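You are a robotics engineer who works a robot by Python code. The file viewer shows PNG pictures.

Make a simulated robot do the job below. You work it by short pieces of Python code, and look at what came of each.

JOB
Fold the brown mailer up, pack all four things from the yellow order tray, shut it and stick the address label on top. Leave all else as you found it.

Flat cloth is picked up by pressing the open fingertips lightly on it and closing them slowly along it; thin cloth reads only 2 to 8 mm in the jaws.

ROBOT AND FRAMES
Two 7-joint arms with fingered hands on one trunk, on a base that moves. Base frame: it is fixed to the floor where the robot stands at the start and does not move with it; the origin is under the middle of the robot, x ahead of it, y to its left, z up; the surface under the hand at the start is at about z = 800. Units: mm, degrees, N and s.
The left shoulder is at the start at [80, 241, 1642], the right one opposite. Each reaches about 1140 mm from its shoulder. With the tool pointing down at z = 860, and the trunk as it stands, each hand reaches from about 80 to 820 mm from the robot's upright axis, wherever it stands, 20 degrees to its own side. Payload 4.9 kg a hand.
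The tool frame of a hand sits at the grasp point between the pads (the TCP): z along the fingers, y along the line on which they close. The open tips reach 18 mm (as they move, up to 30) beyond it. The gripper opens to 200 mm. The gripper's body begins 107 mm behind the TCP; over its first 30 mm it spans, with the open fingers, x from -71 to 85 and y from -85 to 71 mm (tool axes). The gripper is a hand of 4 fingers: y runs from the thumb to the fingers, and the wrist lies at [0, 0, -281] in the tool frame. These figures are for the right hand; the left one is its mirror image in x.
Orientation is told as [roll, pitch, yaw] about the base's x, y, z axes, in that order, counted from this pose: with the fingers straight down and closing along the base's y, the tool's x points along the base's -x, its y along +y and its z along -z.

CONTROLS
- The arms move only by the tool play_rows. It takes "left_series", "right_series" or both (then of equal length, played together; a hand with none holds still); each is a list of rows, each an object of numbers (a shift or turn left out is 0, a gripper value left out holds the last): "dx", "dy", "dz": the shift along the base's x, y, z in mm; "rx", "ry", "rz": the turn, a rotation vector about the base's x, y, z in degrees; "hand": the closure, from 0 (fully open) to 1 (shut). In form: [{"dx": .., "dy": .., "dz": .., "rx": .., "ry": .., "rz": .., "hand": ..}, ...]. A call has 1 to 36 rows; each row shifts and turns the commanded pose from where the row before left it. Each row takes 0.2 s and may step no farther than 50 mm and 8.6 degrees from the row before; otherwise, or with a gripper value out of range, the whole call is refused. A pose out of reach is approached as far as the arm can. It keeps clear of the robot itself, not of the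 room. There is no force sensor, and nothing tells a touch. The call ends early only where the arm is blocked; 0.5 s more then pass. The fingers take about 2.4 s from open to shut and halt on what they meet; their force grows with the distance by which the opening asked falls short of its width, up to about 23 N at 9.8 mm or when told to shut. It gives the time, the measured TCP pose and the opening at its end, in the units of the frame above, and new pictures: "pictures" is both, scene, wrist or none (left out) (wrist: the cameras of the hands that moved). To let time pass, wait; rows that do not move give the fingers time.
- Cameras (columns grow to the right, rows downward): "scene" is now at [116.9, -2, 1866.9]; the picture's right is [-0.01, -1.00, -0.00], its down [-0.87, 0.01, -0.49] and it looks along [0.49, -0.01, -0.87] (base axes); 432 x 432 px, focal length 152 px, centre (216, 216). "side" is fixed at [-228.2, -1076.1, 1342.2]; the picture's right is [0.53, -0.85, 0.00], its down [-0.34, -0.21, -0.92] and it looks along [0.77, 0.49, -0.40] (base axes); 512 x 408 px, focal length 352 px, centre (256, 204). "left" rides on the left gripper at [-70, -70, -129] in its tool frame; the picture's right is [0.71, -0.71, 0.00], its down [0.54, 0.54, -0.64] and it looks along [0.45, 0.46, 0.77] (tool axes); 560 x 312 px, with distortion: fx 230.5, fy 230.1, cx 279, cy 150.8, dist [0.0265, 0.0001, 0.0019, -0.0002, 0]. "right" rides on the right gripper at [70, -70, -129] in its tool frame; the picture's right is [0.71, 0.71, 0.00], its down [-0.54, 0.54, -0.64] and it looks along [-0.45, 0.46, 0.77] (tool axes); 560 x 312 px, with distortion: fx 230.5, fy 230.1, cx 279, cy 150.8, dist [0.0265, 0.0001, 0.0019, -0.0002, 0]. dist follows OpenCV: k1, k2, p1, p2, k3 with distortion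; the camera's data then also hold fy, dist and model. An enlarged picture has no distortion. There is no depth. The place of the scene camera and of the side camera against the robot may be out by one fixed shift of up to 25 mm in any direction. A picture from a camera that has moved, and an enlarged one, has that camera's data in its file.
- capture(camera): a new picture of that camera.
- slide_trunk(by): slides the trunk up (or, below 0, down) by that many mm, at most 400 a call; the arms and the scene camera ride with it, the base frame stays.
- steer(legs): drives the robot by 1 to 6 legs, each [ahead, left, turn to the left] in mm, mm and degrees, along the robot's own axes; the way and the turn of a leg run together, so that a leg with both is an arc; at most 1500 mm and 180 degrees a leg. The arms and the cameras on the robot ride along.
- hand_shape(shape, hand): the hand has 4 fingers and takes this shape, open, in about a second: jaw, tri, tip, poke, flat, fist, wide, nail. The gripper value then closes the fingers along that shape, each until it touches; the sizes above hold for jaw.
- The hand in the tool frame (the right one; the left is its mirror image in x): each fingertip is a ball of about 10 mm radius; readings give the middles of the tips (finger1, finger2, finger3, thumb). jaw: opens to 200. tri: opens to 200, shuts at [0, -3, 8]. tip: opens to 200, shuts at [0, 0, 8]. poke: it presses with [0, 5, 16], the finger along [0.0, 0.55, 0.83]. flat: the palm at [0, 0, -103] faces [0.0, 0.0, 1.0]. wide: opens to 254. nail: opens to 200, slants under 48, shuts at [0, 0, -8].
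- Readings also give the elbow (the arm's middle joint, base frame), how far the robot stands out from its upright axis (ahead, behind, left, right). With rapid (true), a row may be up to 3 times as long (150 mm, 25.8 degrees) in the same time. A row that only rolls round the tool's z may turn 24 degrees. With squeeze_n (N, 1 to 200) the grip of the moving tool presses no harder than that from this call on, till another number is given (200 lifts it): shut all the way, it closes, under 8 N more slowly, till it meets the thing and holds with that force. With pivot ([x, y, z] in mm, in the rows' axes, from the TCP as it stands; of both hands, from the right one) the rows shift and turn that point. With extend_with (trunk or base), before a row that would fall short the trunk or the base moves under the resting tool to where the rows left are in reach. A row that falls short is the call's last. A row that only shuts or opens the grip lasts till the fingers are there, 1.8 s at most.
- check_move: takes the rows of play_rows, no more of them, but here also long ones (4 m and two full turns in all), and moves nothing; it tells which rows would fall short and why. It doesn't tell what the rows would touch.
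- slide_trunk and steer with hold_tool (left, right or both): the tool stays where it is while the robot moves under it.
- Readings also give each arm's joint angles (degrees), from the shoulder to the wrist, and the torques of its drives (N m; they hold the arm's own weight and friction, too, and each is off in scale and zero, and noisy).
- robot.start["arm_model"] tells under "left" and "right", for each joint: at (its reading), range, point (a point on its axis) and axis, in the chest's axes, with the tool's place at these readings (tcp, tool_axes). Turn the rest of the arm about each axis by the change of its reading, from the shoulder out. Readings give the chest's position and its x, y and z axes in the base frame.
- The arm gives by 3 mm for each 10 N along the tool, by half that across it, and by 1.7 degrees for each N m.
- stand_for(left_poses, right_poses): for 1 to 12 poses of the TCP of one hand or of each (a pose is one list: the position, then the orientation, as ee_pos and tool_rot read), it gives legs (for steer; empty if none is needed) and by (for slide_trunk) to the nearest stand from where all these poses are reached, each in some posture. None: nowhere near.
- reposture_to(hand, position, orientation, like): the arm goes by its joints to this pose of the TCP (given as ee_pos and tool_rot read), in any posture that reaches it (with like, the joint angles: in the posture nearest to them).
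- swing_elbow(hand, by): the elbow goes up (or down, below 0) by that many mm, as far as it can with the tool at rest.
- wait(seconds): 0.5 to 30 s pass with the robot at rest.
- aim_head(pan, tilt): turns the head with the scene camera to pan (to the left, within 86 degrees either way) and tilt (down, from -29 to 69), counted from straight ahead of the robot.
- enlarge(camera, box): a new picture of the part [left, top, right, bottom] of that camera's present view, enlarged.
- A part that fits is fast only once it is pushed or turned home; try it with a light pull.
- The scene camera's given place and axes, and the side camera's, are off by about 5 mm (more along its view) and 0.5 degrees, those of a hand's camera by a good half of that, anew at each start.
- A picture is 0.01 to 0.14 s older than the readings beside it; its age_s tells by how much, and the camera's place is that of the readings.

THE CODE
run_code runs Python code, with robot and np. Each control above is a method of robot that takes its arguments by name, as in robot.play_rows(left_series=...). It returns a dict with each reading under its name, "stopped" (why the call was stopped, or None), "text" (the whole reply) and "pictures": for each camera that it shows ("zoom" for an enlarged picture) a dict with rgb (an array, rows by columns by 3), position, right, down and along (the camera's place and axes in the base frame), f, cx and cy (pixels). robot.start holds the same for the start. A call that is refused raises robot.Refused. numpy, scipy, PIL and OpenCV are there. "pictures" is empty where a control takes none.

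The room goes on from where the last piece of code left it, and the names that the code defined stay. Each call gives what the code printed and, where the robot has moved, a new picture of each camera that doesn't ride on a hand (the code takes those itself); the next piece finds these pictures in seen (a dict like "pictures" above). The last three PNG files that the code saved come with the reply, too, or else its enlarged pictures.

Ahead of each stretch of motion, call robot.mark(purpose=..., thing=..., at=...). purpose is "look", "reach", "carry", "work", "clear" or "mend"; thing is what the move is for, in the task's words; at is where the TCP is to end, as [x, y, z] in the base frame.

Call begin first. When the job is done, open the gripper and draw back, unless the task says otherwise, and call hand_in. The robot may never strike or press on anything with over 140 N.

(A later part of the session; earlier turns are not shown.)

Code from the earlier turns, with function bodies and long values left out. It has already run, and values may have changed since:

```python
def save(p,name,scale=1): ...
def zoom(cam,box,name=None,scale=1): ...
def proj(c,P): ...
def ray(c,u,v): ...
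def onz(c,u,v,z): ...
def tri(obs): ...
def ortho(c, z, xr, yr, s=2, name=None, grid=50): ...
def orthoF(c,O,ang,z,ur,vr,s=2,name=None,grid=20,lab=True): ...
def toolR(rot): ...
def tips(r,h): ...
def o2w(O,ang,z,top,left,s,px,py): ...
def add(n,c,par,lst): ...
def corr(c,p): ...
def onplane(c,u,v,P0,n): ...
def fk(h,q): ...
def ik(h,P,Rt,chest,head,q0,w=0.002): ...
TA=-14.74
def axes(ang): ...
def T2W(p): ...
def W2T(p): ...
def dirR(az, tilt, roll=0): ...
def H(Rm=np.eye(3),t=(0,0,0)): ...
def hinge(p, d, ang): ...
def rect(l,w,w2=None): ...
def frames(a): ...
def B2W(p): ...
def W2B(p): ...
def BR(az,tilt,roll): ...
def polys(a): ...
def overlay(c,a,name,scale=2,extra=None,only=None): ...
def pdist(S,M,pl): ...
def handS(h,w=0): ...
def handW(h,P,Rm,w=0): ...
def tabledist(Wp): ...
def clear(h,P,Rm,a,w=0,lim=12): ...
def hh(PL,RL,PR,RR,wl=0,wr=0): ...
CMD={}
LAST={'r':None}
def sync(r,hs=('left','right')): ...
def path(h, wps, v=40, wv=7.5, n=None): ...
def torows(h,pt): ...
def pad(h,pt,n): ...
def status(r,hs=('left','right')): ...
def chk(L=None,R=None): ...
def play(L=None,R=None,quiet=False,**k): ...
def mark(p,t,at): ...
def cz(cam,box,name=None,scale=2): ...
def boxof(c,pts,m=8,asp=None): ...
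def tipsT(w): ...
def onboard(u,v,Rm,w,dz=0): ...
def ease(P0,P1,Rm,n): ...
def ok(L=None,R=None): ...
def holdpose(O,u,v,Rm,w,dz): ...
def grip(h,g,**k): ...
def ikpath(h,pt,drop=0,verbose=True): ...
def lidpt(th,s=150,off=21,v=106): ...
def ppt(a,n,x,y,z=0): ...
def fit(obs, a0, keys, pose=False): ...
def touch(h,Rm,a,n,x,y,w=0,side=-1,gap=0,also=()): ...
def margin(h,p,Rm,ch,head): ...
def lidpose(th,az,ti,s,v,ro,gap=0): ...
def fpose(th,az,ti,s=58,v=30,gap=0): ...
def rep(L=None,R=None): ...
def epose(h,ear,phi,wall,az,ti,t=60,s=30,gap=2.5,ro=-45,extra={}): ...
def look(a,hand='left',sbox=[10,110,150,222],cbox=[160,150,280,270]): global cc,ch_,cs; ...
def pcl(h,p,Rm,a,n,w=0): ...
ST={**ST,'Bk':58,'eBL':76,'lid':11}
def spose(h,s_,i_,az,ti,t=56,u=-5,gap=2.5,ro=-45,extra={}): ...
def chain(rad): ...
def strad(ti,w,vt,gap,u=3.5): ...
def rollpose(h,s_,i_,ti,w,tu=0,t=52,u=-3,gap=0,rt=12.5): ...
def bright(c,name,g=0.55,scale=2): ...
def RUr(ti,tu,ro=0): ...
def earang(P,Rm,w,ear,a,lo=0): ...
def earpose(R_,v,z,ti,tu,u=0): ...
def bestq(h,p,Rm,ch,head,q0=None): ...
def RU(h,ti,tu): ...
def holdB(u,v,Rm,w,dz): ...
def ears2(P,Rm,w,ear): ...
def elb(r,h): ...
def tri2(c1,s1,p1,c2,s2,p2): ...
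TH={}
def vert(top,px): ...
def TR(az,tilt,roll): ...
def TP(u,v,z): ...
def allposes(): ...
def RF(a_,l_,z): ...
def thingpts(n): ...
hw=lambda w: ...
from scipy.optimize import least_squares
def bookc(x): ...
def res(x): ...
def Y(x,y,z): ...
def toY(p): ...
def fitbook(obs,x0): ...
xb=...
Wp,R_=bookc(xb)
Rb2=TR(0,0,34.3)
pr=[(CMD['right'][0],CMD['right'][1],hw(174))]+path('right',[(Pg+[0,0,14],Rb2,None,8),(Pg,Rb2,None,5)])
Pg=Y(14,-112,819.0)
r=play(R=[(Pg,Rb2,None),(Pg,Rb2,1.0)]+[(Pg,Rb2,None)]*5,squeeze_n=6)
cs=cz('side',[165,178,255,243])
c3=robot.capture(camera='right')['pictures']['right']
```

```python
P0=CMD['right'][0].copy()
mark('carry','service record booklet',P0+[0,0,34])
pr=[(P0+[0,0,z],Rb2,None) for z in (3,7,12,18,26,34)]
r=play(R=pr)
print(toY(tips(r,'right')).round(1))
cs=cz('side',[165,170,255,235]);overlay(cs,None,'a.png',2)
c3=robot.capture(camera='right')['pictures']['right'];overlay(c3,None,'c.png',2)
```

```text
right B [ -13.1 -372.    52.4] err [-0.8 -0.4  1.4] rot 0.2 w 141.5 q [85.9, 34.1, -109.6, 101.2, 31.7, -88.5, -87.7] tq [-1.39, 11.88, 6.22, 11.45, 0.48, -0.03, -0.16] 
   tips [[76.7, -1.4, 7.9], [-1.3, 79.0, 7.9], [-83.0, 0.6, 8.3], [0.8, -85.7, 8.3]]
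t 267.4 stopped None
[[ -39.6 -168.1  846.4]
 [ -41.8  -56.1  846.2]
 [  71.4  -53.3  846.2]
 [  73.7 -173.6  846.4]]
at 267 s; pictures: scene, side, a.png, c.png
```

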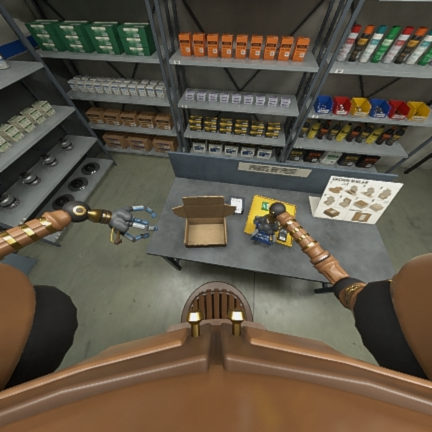

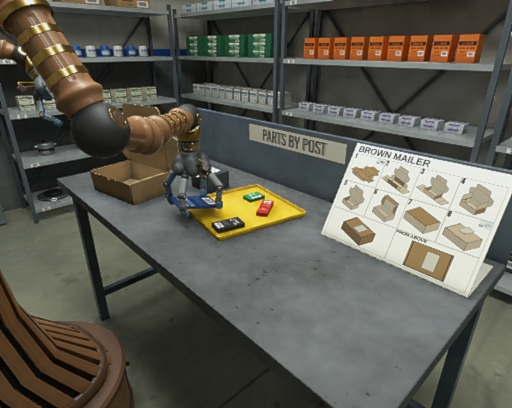

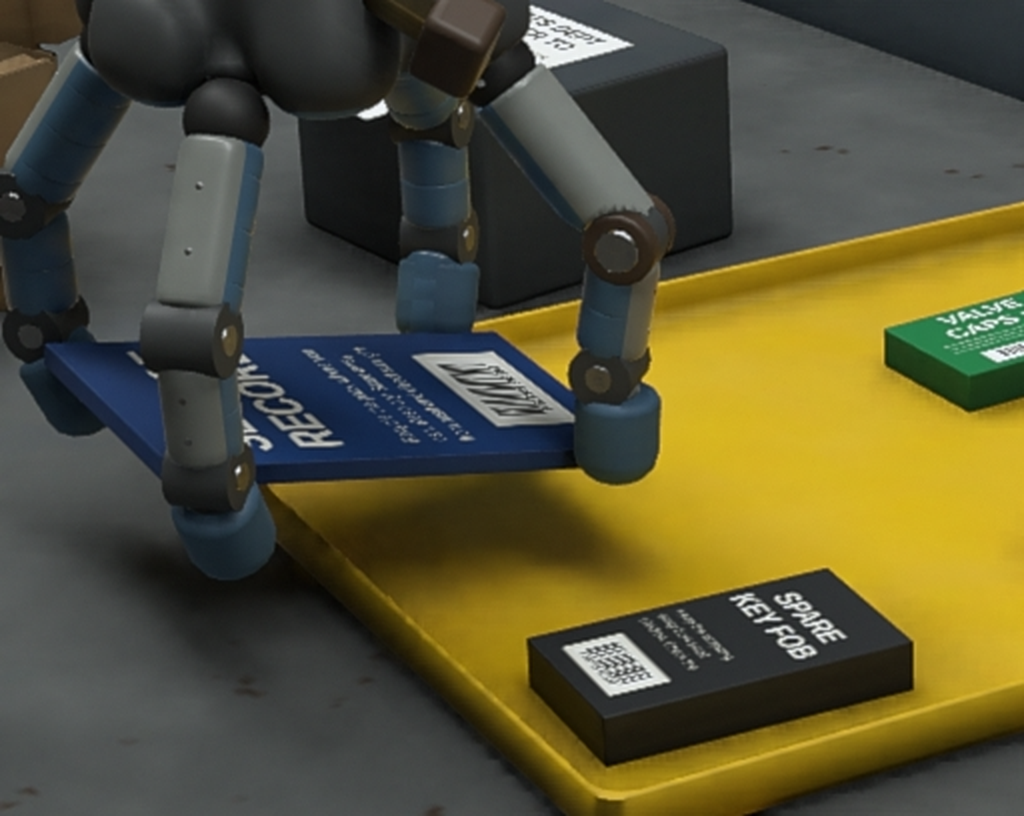

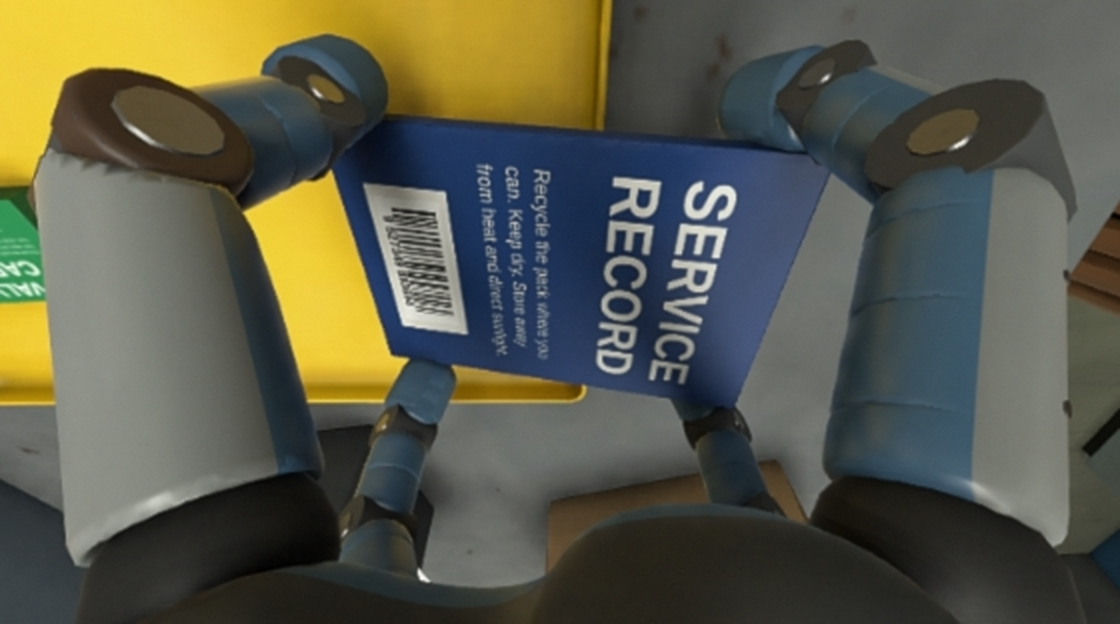

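```python
Rp=BR(0,0,-45)
wps=[(B2W((-22,-352,105)),TR(0,0,24),None,22),(B2W((-32,-230,135)),TR(0,0,-12),None,30),(B2W((-22,-70,135)),Rp,None,32),(B2W((-5,-5,118)),Rp,None,22),(B2W((-3,0,60)),Rp,None,18),(B2W((-3,0,30)),Rp,None,12),(B2W((-3,0,19)),Rp,None,6)]
pr=path('right',wps,wv=6.5)
print(len(pr),ok(R=pr))
for p,q,g in pr[::2]+pr[-1:]: print(W2B(p).round(),clear('right',p,q,ST,w=150,lim=14))
print('open',clear('right',pr[-1][0],Rp,ST,w=170,lim=14))
```

```text
24 True
[ -17. -367.   76.] 
[ -22. -348.  108.] 
[ -25. -312.  124.] 
[ -29. -262.  133.] 
[ -33. -208.  135.] 
[ -30. -140.  135.] 
[-23. -76. 135.] 
[-11. -25. 129.] 
[ -4.  -3. 111.] lid/fing:9
[-3. -0. 71.] lid/fing:9
[-3.  0. 42.] F/fing:13 lid/fing:10
[-3.  0. 24.] base/tip:6 F/tip:13 F/fing:10 Bk/fing:11 lid/fing:11 table/0:9
[-3.  0. 19.] base/tip:1 F/tip:12 F/fing:10 Bk/fing:11 lid/fing:11 table/0:4
open base/tip:1 F/tip:6 F/fing:5 Bk/tip:10 Bk/fing:9 lid/fing:10 table/0:4
at 267 s; pictures: scene, side
```

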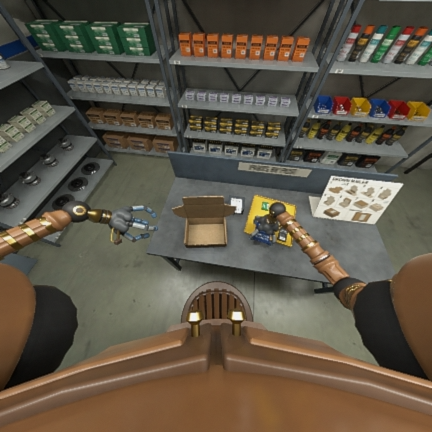

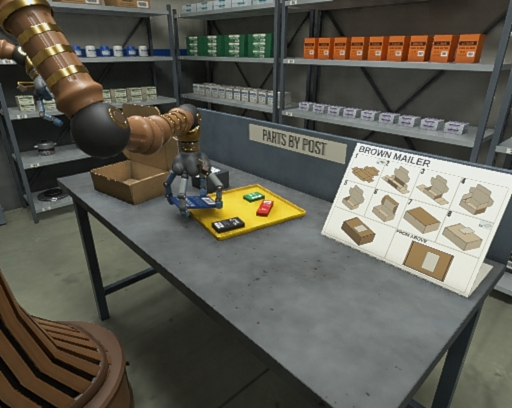

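```python
wps=[(B2W((-22,-352,105)),TR(0,0,24),None,22),(B2W((-32,-230,135)),TR(0,0,-12),None,30),(B2W((-22,-70,135)),Rp,None,32),(B2W((-4,-5,118)),Rp,None,22),(B2W((-1,0,60)),Rp,None,18),(B2W((-1,0,30)),Rp,None,12),(B2W((-1,0,19)),Rp,None,6)]
pr=path('right',wps,wv=6.5)
mark('carry','service record booklet',wps[-1][0])
r=play(R=pr)
print(W2B(tips(r,'right')).round(1))
look(ST,'right',sbox=[70,110,190,215],cbox=[165,180,245,260])
```

```text
right B [-1.6  0.8 21.2] err [-0.6  0.8  2.2] rot 0.4 w 142.2 q [93.3, -23.2, -105.6, 82.0, -22.5, -88.6, -30.9] tq [-0.91, -18.49, -8.05, 11.89, 0.46, 0.0, -0.15] 
   tips [[76.7, -1.4, 7.9], [0.2, 78.5, 8.5], [-82.8, -0.4, 8.9], [0.8, -85.7, 8.3]]
t 272.5 stopped None
[[-56.8  54.   12.9]
 [ 53.8  56.4  12.3]
 [ 56.7 -58.1  12.7]
 [-62.7 -59.3  13.3]]
at 273 s; pictures: scene, side, a.png, b.png, c.png
```

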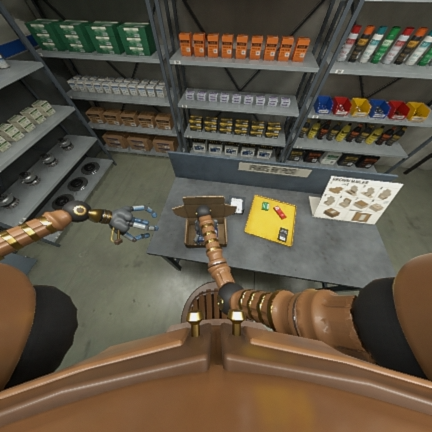

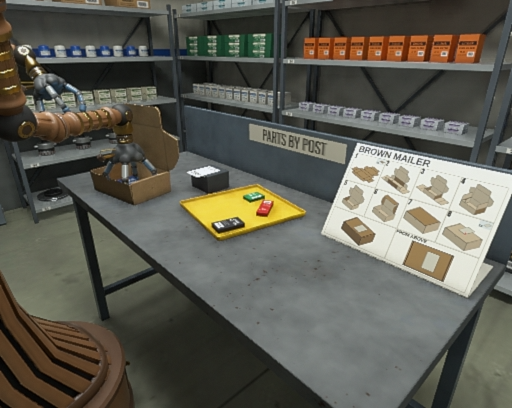

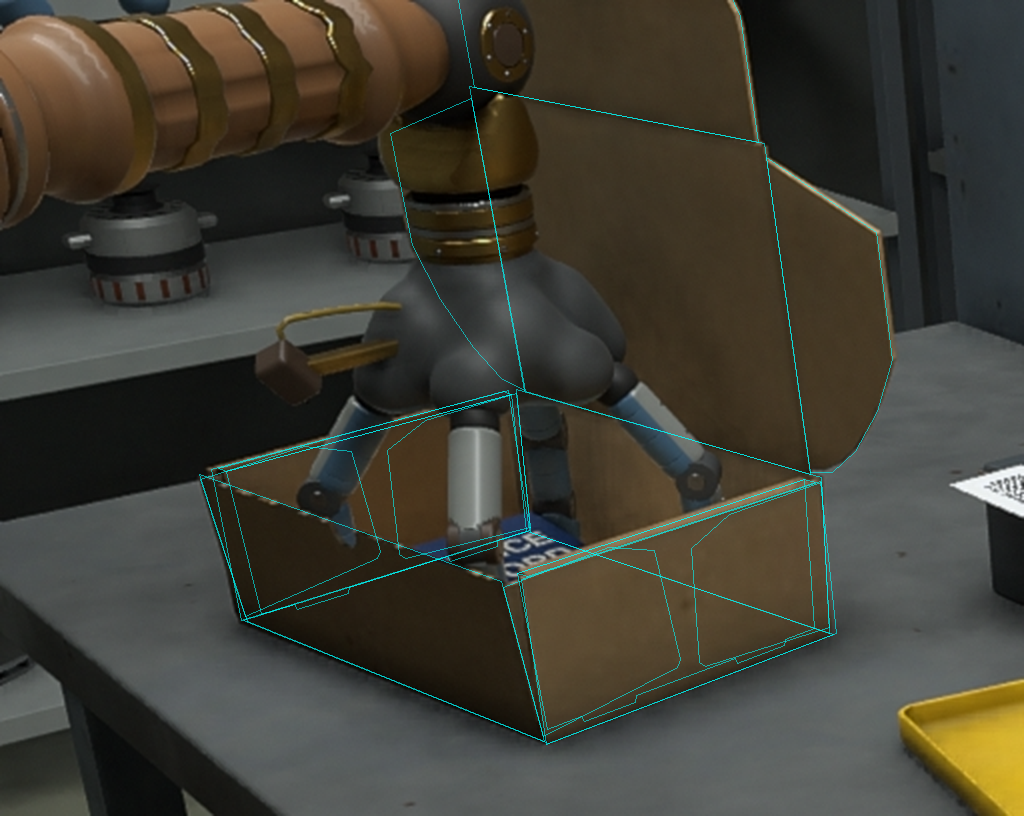

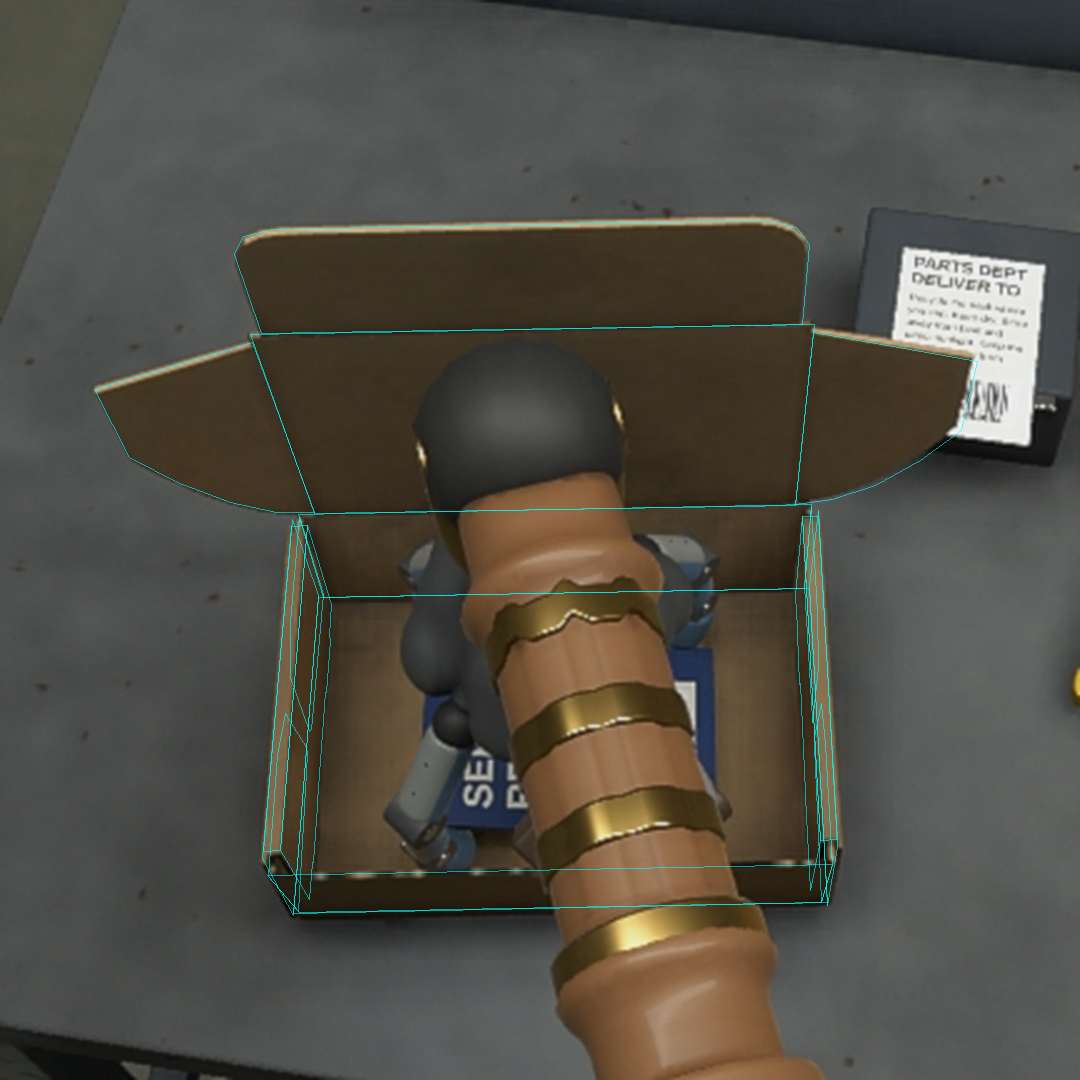

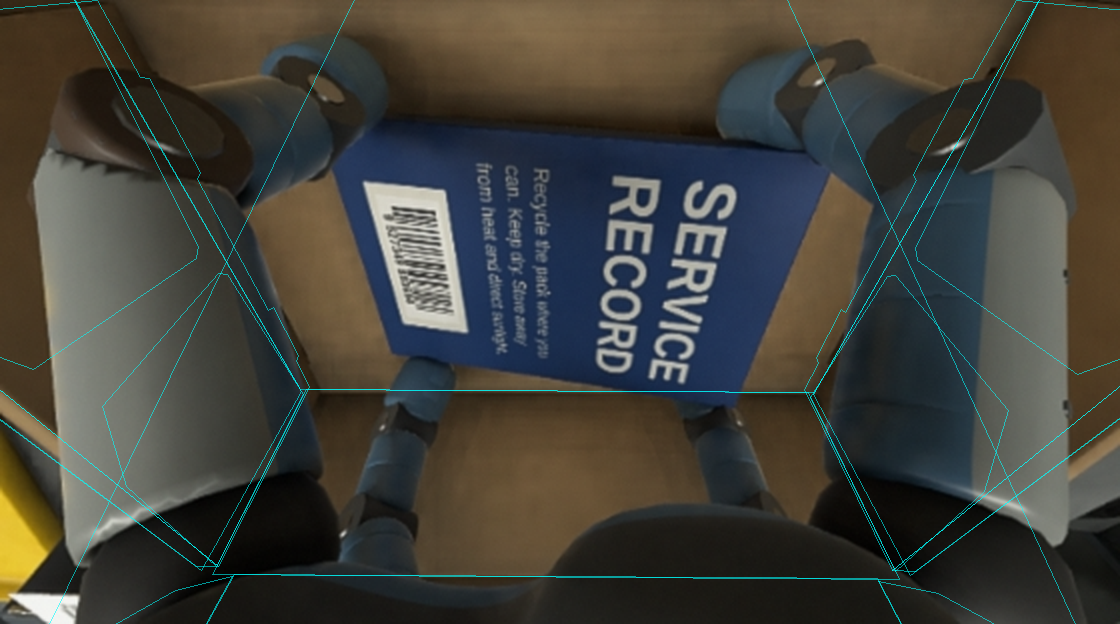

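```python
P0=CMD['right'][0].copy()
mark('clear','service record booklet',B2W((-4,-3,120)))
pr=[(P0,Rp,hw(169)),(P0,Rp,None)]+path('right',[(B2W((-1,0,50)),Rp,None,16),(B2W((-4,-3,120)),Rp,None,28)])
r=play(R=pr,squeeze_n=200)
cb=robot.capture(camera='right')['pictures']['right'];overlay(cb,None,'b.png',2)
k=TH['black']['c'];Rk=TR(0,0,-14-45)
wps=[(B2W((-20,-70,136)),Rp,hw(130),30),(B2W((-28,-250,132)),TR(0,0,-45),hw(102),44),(TP(k[0],k[1]+25,885),Rk,None,44),(TP(k[0],k[1],852),Rk,None,20)]
pr=path('right',wps)
print(len(pr),ok(R=pr))
for p,q,g in pr[:8]: print(W2B(p).round(),clear('right',p,q,ST,w=150,lim=14))
```

```text
right B [ -6.2  -1.2 121.1] err [-2.2  1.8  1.1] rot 0.2 w 170.3 q [90.9, -24.6, -106.1, 95.6, -24.1, -101.6, -33.5] tq [-0.67, -19.62, -8.57, 11.97, 0.4, -0.07, -0.18] 
   tips [[94.9, -0.2, 8.0], [-0.4, 93.8, 8.5], [-94.0, 1.1, 8.7], [-0.5, -95.3, 7.9]]
t 275.4 stopped None
16 True
[-11. -25. 128.] 
[-17. -51. 135.] 
[-21. -81. 136.] 
[ -25. -117.  136.] 
[ -28. -158.  135.] 
[ -29. -200.  134.] 
[ -29. -241.  132.] 
[ -26. -281.  130.]
at 275 s; pictures: scene, side, b.png
```

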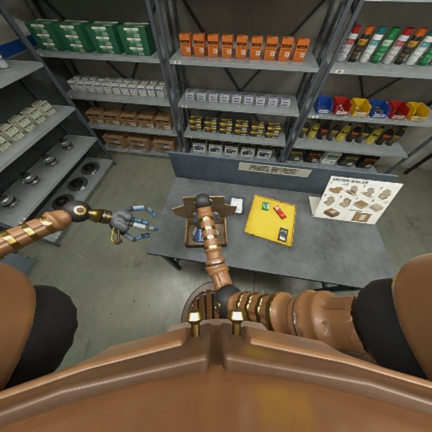

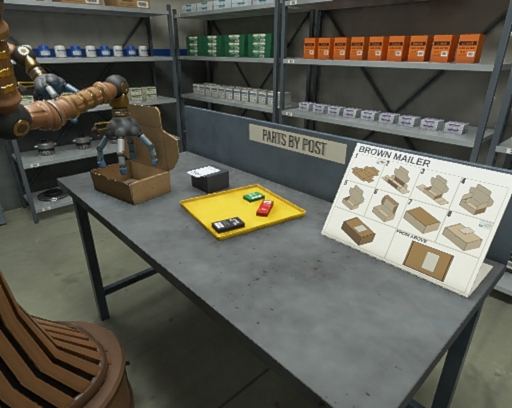

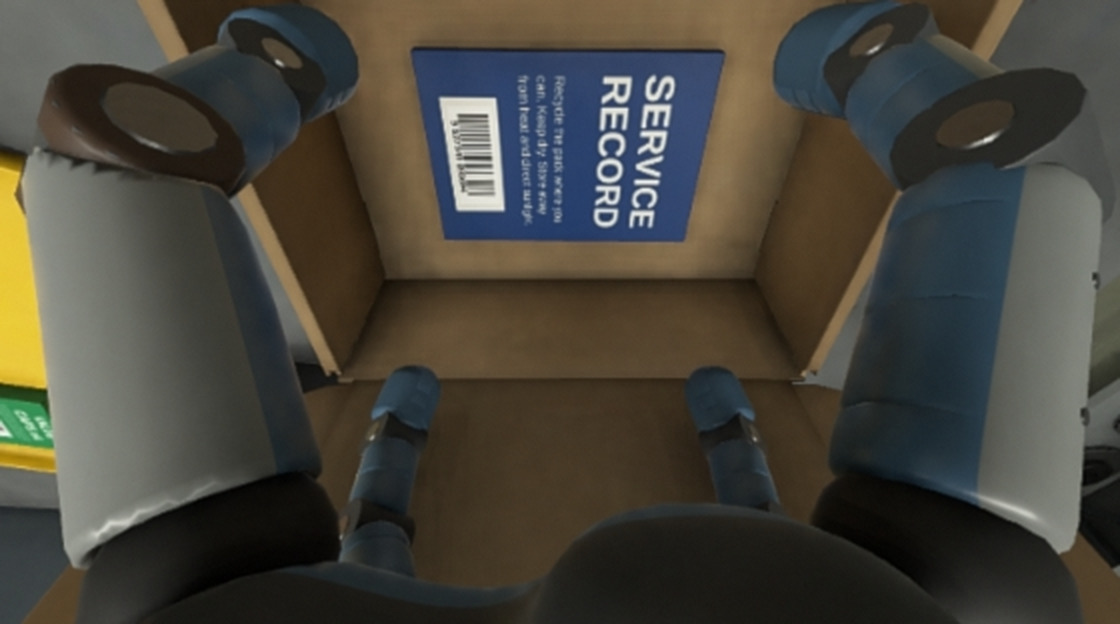

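```python
z1=zoom('right',[140,0,240,150]);bright(z1,'a.png',0.7,2) if False else overlay(z1,None,'a.png',2)
z2=zoom('right',[340,0,440,150]);overlay(z2,None,'b.png',2)
mark('reach','black spare key fob box',TP(k[0],k[1],822))
r=play(R=pr)
c3=robot.capture(camera='right')['pictures']['right'];overlay(c3,None,'c.png',2,extra=thingpts('black')-[0,0,1.2])
```

```text
right B [ -16.3 -523.5   52.8] err [-3.2 -1.9  2.8] rot 0.4 w 102.1 q [83.8, 7.9, -63.0, 94.5, 7.1, -97.8, -41.5] tq [-1.27, 10.28, -0.84, 13.1, 0.38, 0.06, -0.14] 
   tips [[60.7, 0.5, 7.8], [-0.5, 61.4, 8.6], [-59.7, 0.0, 7.1], [0.1, -60.6, 8.2]]
t 279.1 stopped None
at 279 s; pictures: scene, side, a.png, b.png, c.png
```

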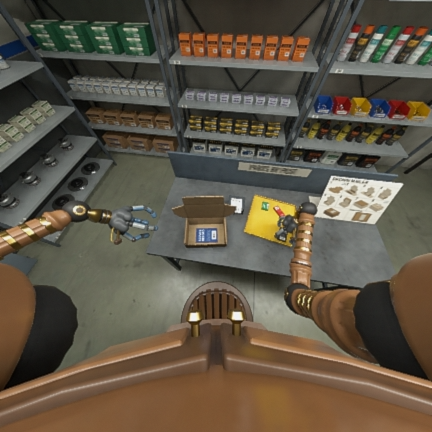

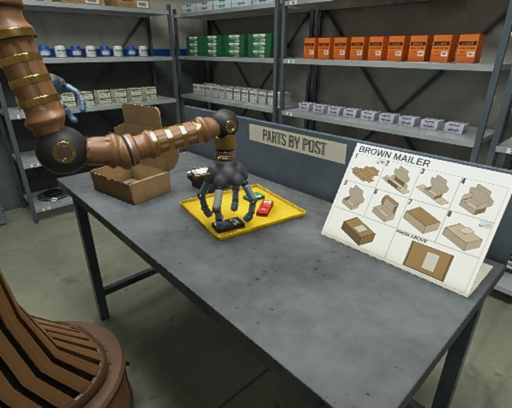

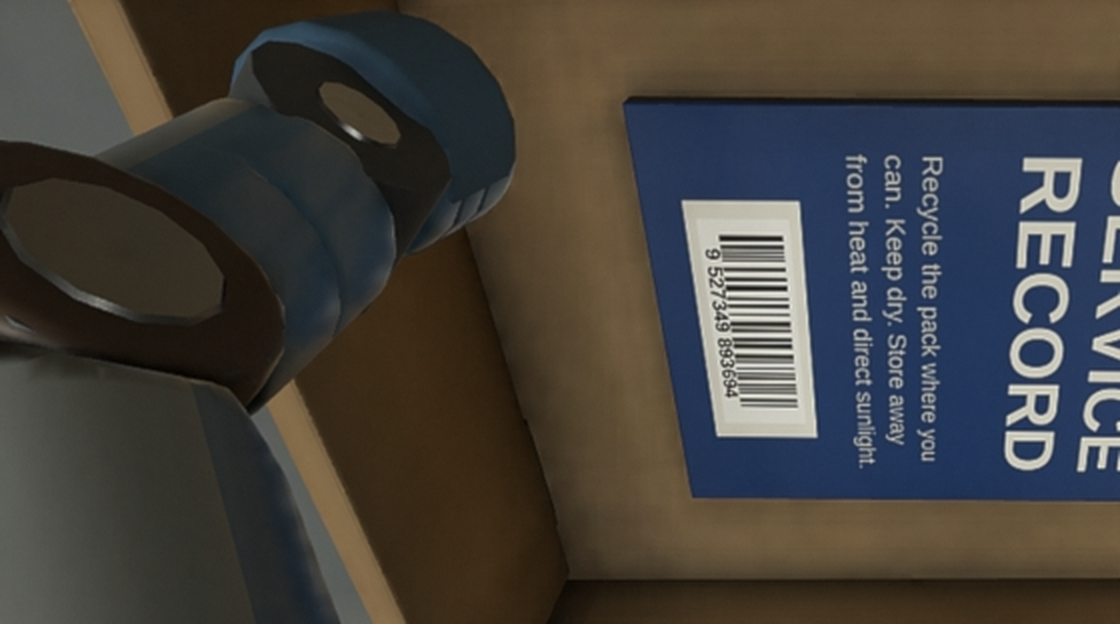

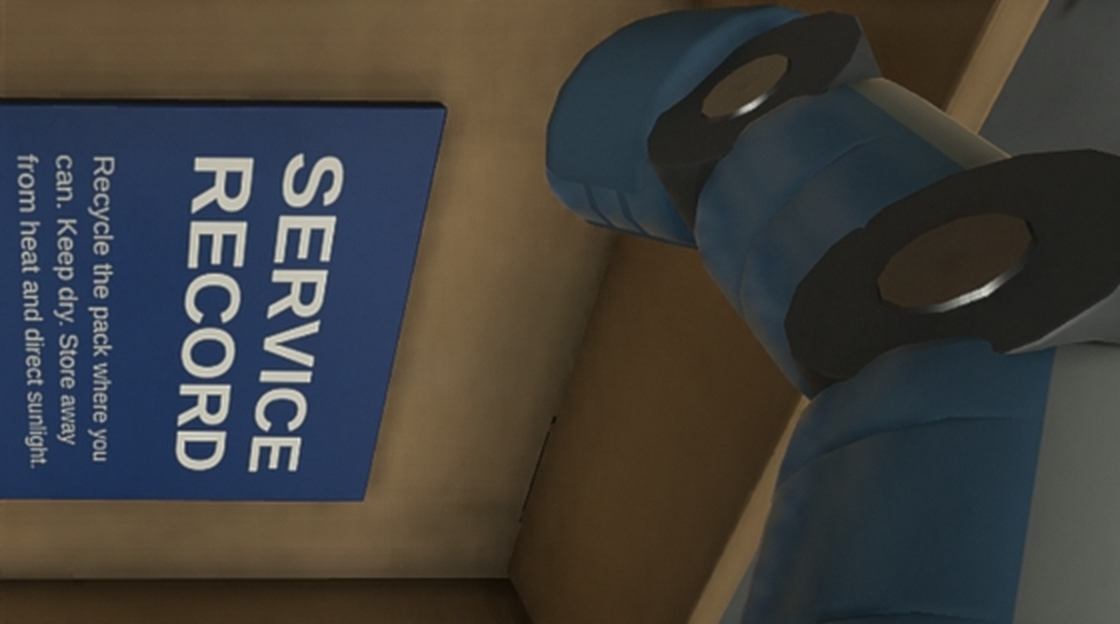

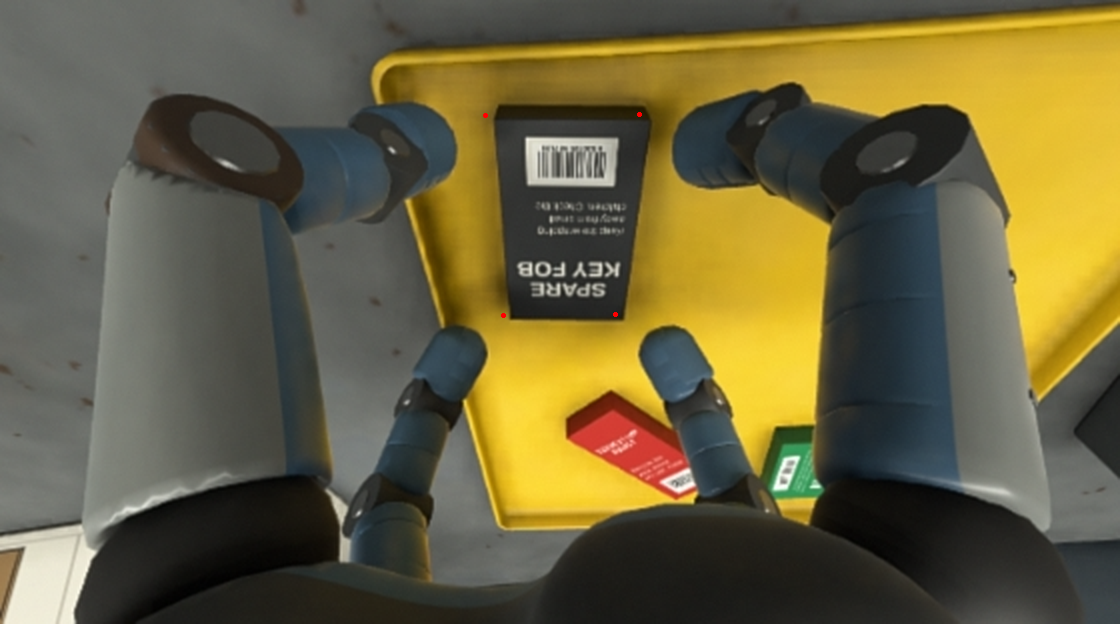

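```python
def backp(c,pxs,z):
    o=[]
    for px in pxs:
        p,d=ray(c,px[0]/2,px[1]/2);o.append(p+d*(z-p[2])/d[2])
    return np.array(o)
q=backp(c3,[(496,120),(650,121),(624,319),(511,319)],818);print(W2T(q).round(1),W2T(q.mean(0)),k)
qt=W2T(q);d=(qt[2]+qt[3]-qt[0]-qt[1])/2;print(np.degrees(np.arctan2(d[1],d[0])),np.linalg.norm(d),np.linalg.norm(qt[1]-qt[0]))
def errW(h): return np.array(LAST['r'][h+'_ee_pos'])-CMD[h][0]
tg=q.mean(0)*0.75+TP(*k)*0.25;tg[2]=822.0
Pg=tg-errW('right')
mark('reach','black spare key fob box',tg)
r=play(R=path('right',[(Pg+[0,0,16],Rk,None,9),(Pg,Rk,None,6)]))
print(W2T(tips(r,'right')).round(1),(np.array(r['right_ee_pos'])-tg).round(1))
c3=robot.capture(camera='right')['pictures']['right'];overlay(c3,None,'c.png',2,extra=q)
```

```text
[[  43.3 -635.4  818. ]
 [  56.3 -583.2  818. ]
 [ 147.3 -605.6  818. ]
 [ 134.5 -658.5  818. ]] [  95.37728444 -620.65848641  818.        ] [  92.36177702 -623.78165425  819.24832875]
-14.04552016505877 93.87490187219933 53.78783250910076
right B [  -7.3 -518.4   21.5] err [ 0.1 -0.7  4.3] rot 0.4 w 102.3 q [81.4, 8.9, -62.7, 89.4, 8.1, -93.2, -39.8] tq [-1.68, 10.63, -0.29, 10.47, 0.26, 0.31, -0.1] 
   tips [[60.7, 0.5, 7.8], [0.7, 60.4, 7.9], [-59.7, 0.0, 7.1], [0.1, -60.6, 8.2]]
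t 280.4 stopped None
[[  66.5 -567.6  815.6]
 [ 148.8 -587.7  815.8]
 [ 128.7 -670.7  816.5]
 [  45.8 -651.1  815.1]] [3.3 1.  1.5]
at 280 s; pictures: scene, side, c.png
```

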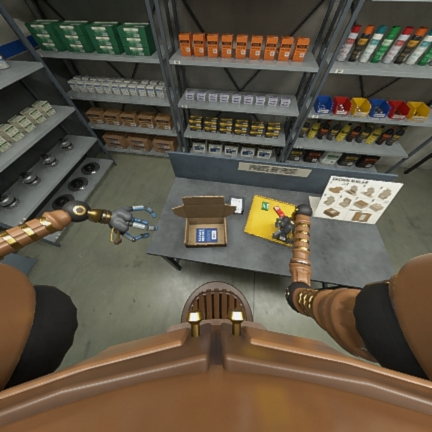

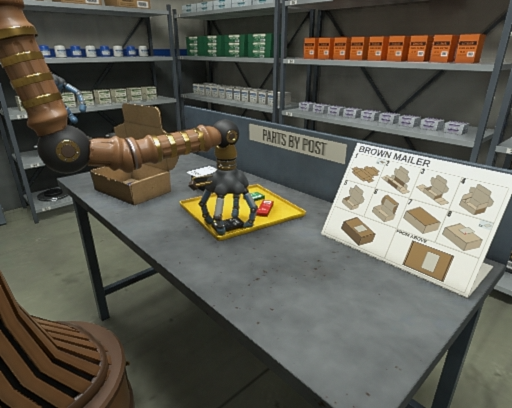

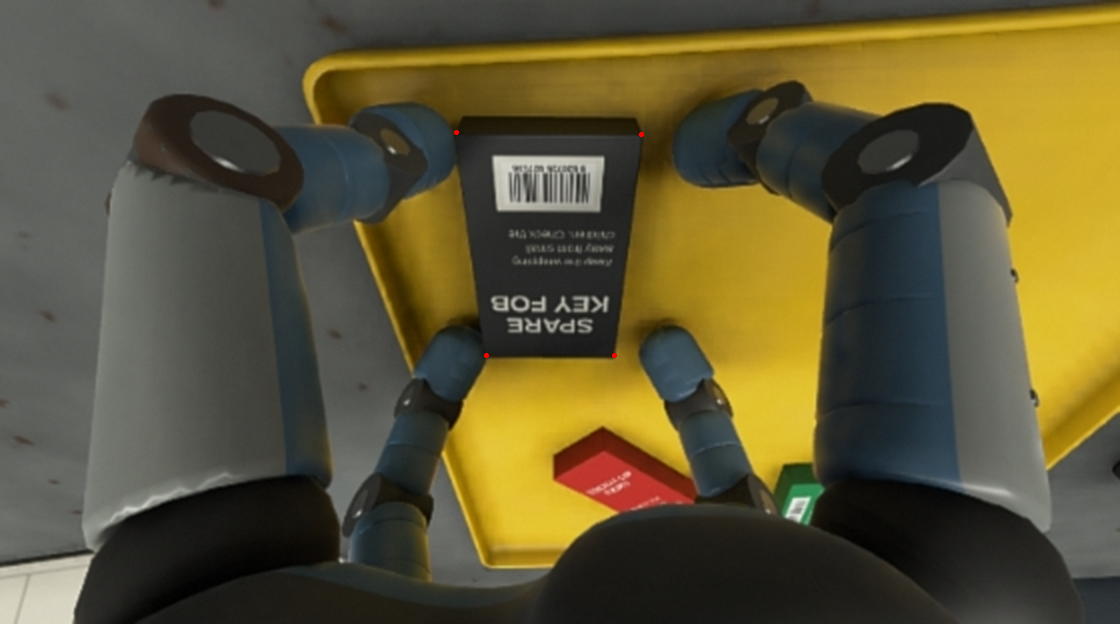

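```python
A_=axes(TA-14)
Pg=CMD['right'][0]+A_@np.array([-1.5,-3.5,-2.0])
mark('reach','black spare key fob box',Pg)
r=play(R=[(Pg,Rk,None),(Pg,Rk,1.0)]+[(Pg,Rk,None)]*3,squeeze_n=8)
print(W2T(tips(r,'right')).round(1))
mark('carry','black spare key fob box',B2W((4,-38,26)))
r=play(R=[(Pg+[0,0,z],Rk,None) for z in (4,12,24,40)])
c3=robot.capture(camera='right')['pictures']['right'];overlay(c3,None,'c.png',2)
cs=cz('side',[190,175,280,240]);overlay(cs,None,'a.png',2)
```

```text
right B [ -10.1 -520.    20.8] err [0.1 0.4 5.6] rot 0.4 w 79.9 q [81.8, 8.6, -62.6, 89.5, 7.7, -93.2, -40.4] tq [-0.78, 9.16, -1.21, 10.42, 0.44, 0.14, -0.14] 
   tips [[49.8, 1.9, 6.9], [1.0, 48.9, 7.3], [-48.1, -0.1, 6.8], [-0.3, -47.2, 6.8]]
t 282.3 stopped None
[[  70.8 -578.1  815.8]
 [ 136.4 -595.4  815.6]
 [ 120.  -662.8  816.1]
 [  55.  -646.5  815.9]]
right B [ -11.2 -520.3   58.2] err [-1.1  0.1  3. ] rot 0.5 w 78.8 q [84.1, 8.7, -64.4, 94.9, 7.9, -98.3, -40.2] tq [-1.59, 11.14, -0.18, 13.24, 0.53, 0.04, -0.12] 
   tips [[50.6, 0.7, 6.8], [1.0, 48.9, 7.3], [-48.1, -0.1, 6.8], [0.1, -46.9, 7.1]]
t 284.0 stopped None
at 284 s; pictures: scene, side, c.png, a.png
```

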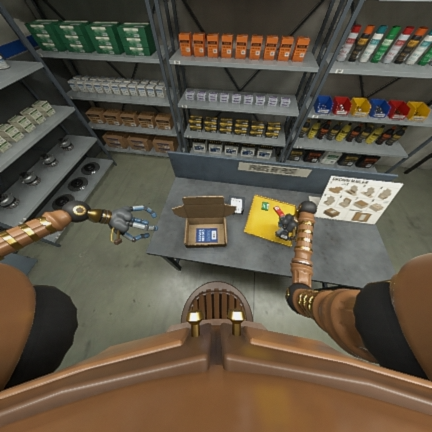

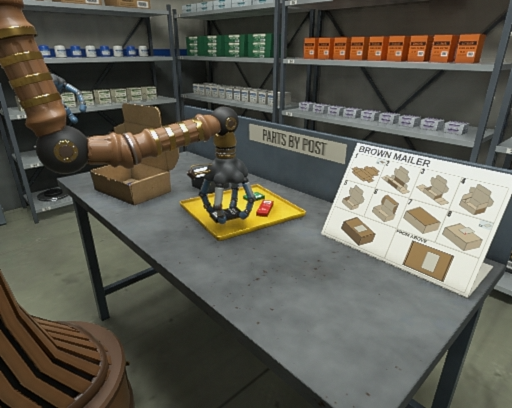

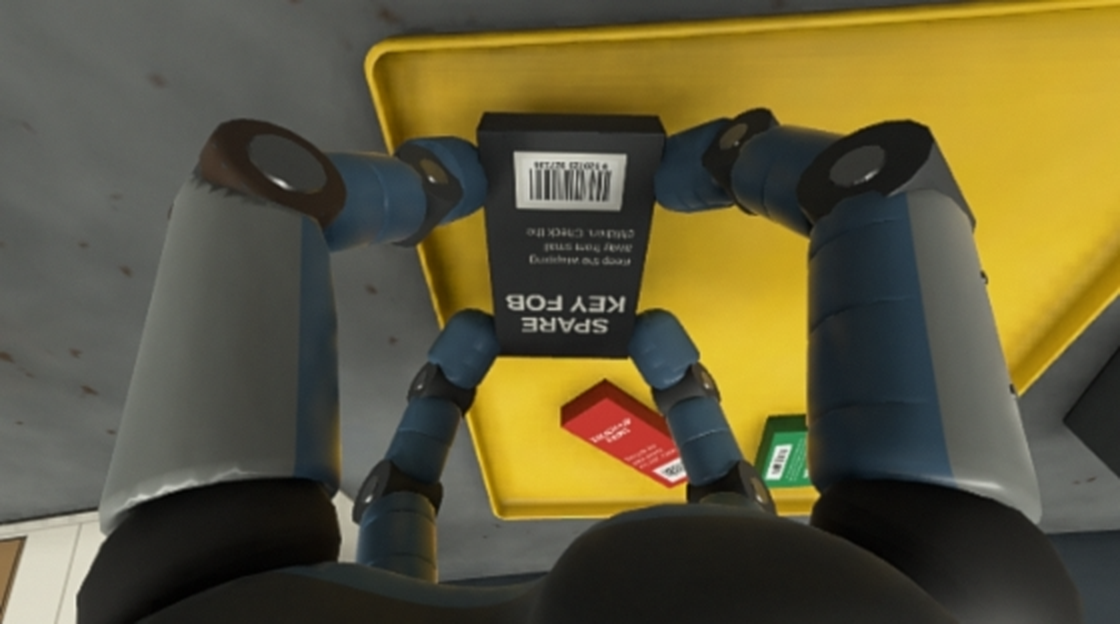

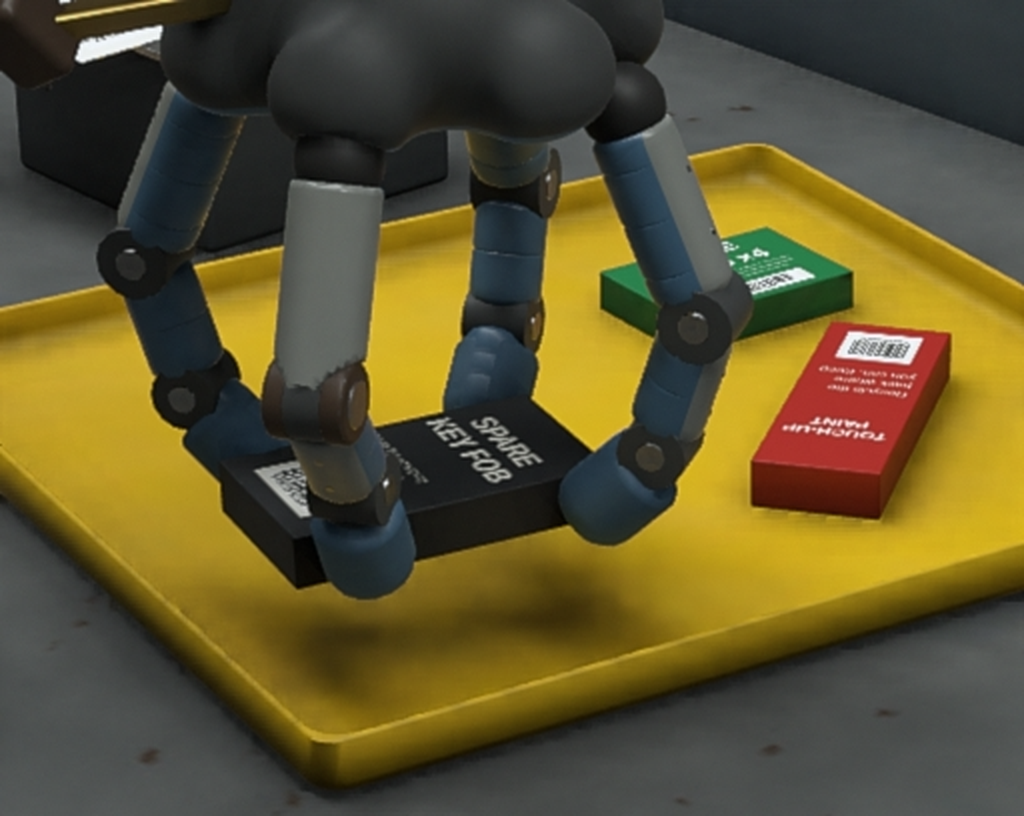

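```python
def carry_in(u,v,z,Rfrom,pre):
    wps=pre+[(B2W((-20,v-75,133)),Rp,None,44),(B2W((u-3,v-5,116)),Rp,None,28),(B2W((u,v,70)),Rp,None,25),(B2W((u,v,z+11)),Rp,None,16),(B2W((u,v,z)),Rp,None,6)]
    return path('right',wps)
pr=carry_in(3,-38,25,Rk,[(B2W((-20,-470,105)),TR(0,0,-55),None,32),(B2W((-28,-280,135)),TR(0,0,-43),None,44)])
print(len(pr),ok(R=pr))
for p,q,g in pr[6:]: print(W2B(p).round(),clear('right',p,q,ST,w=96,lim=10))
r=play(R=pr)
print(W2B(tips(r,'right')).round(1))
look(ST,'right',sbox=[70,110,190,215],cbox=[165,180,245,260])
```

```text
19 True
[ -28. -264.  135.] 
[ -28. -217.  135.] 
[ -26. -171.  134.] 
[ -22. -129.  133.] 
[-17. -95. 132.] 
[ -8. -63. 126.] 
[ -1. -44. 118.] 
[  2. -40.  98.] lid/fing:9
[  3. -38.  70.] lid/fing:9
[  3. -38.  52.] 
[  3. -38.  37.] tR/fing:10 iR/fing:10
[  3. -38.  29.] tR/fing:8 iR/fing:8
[  3. -38.  25.] base/tip:7 tR/fing:8 iR/fing:8
right B [  2.  -38.6  26.4] err [-1.  -0.6  1.4] rot 0.2 w 78.9 q [92.0, -21.6, -101.8, 85.9, -21.1, -90.3, -34.5] tq [-1.3, -16.83, -7.15, 11.4, 0.51, -0.05, -0.16] 
   tips [[50.6, 0.7, 6.8], [0.7, 47.8, 8.0], [-48.7, -0.3, 8.5], [0.6, -47.1, 6.5]]
t 288.1 stopped None
[[-33.3  -2.3  19.5]
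 [ 35.3  -4.3  18.2]
 [ 36.2 -73.2  18. ]
 [-31.8 -71.5  20.1]]
at 288 s; pictures: scene, side, a.png, b.png, c.png
```

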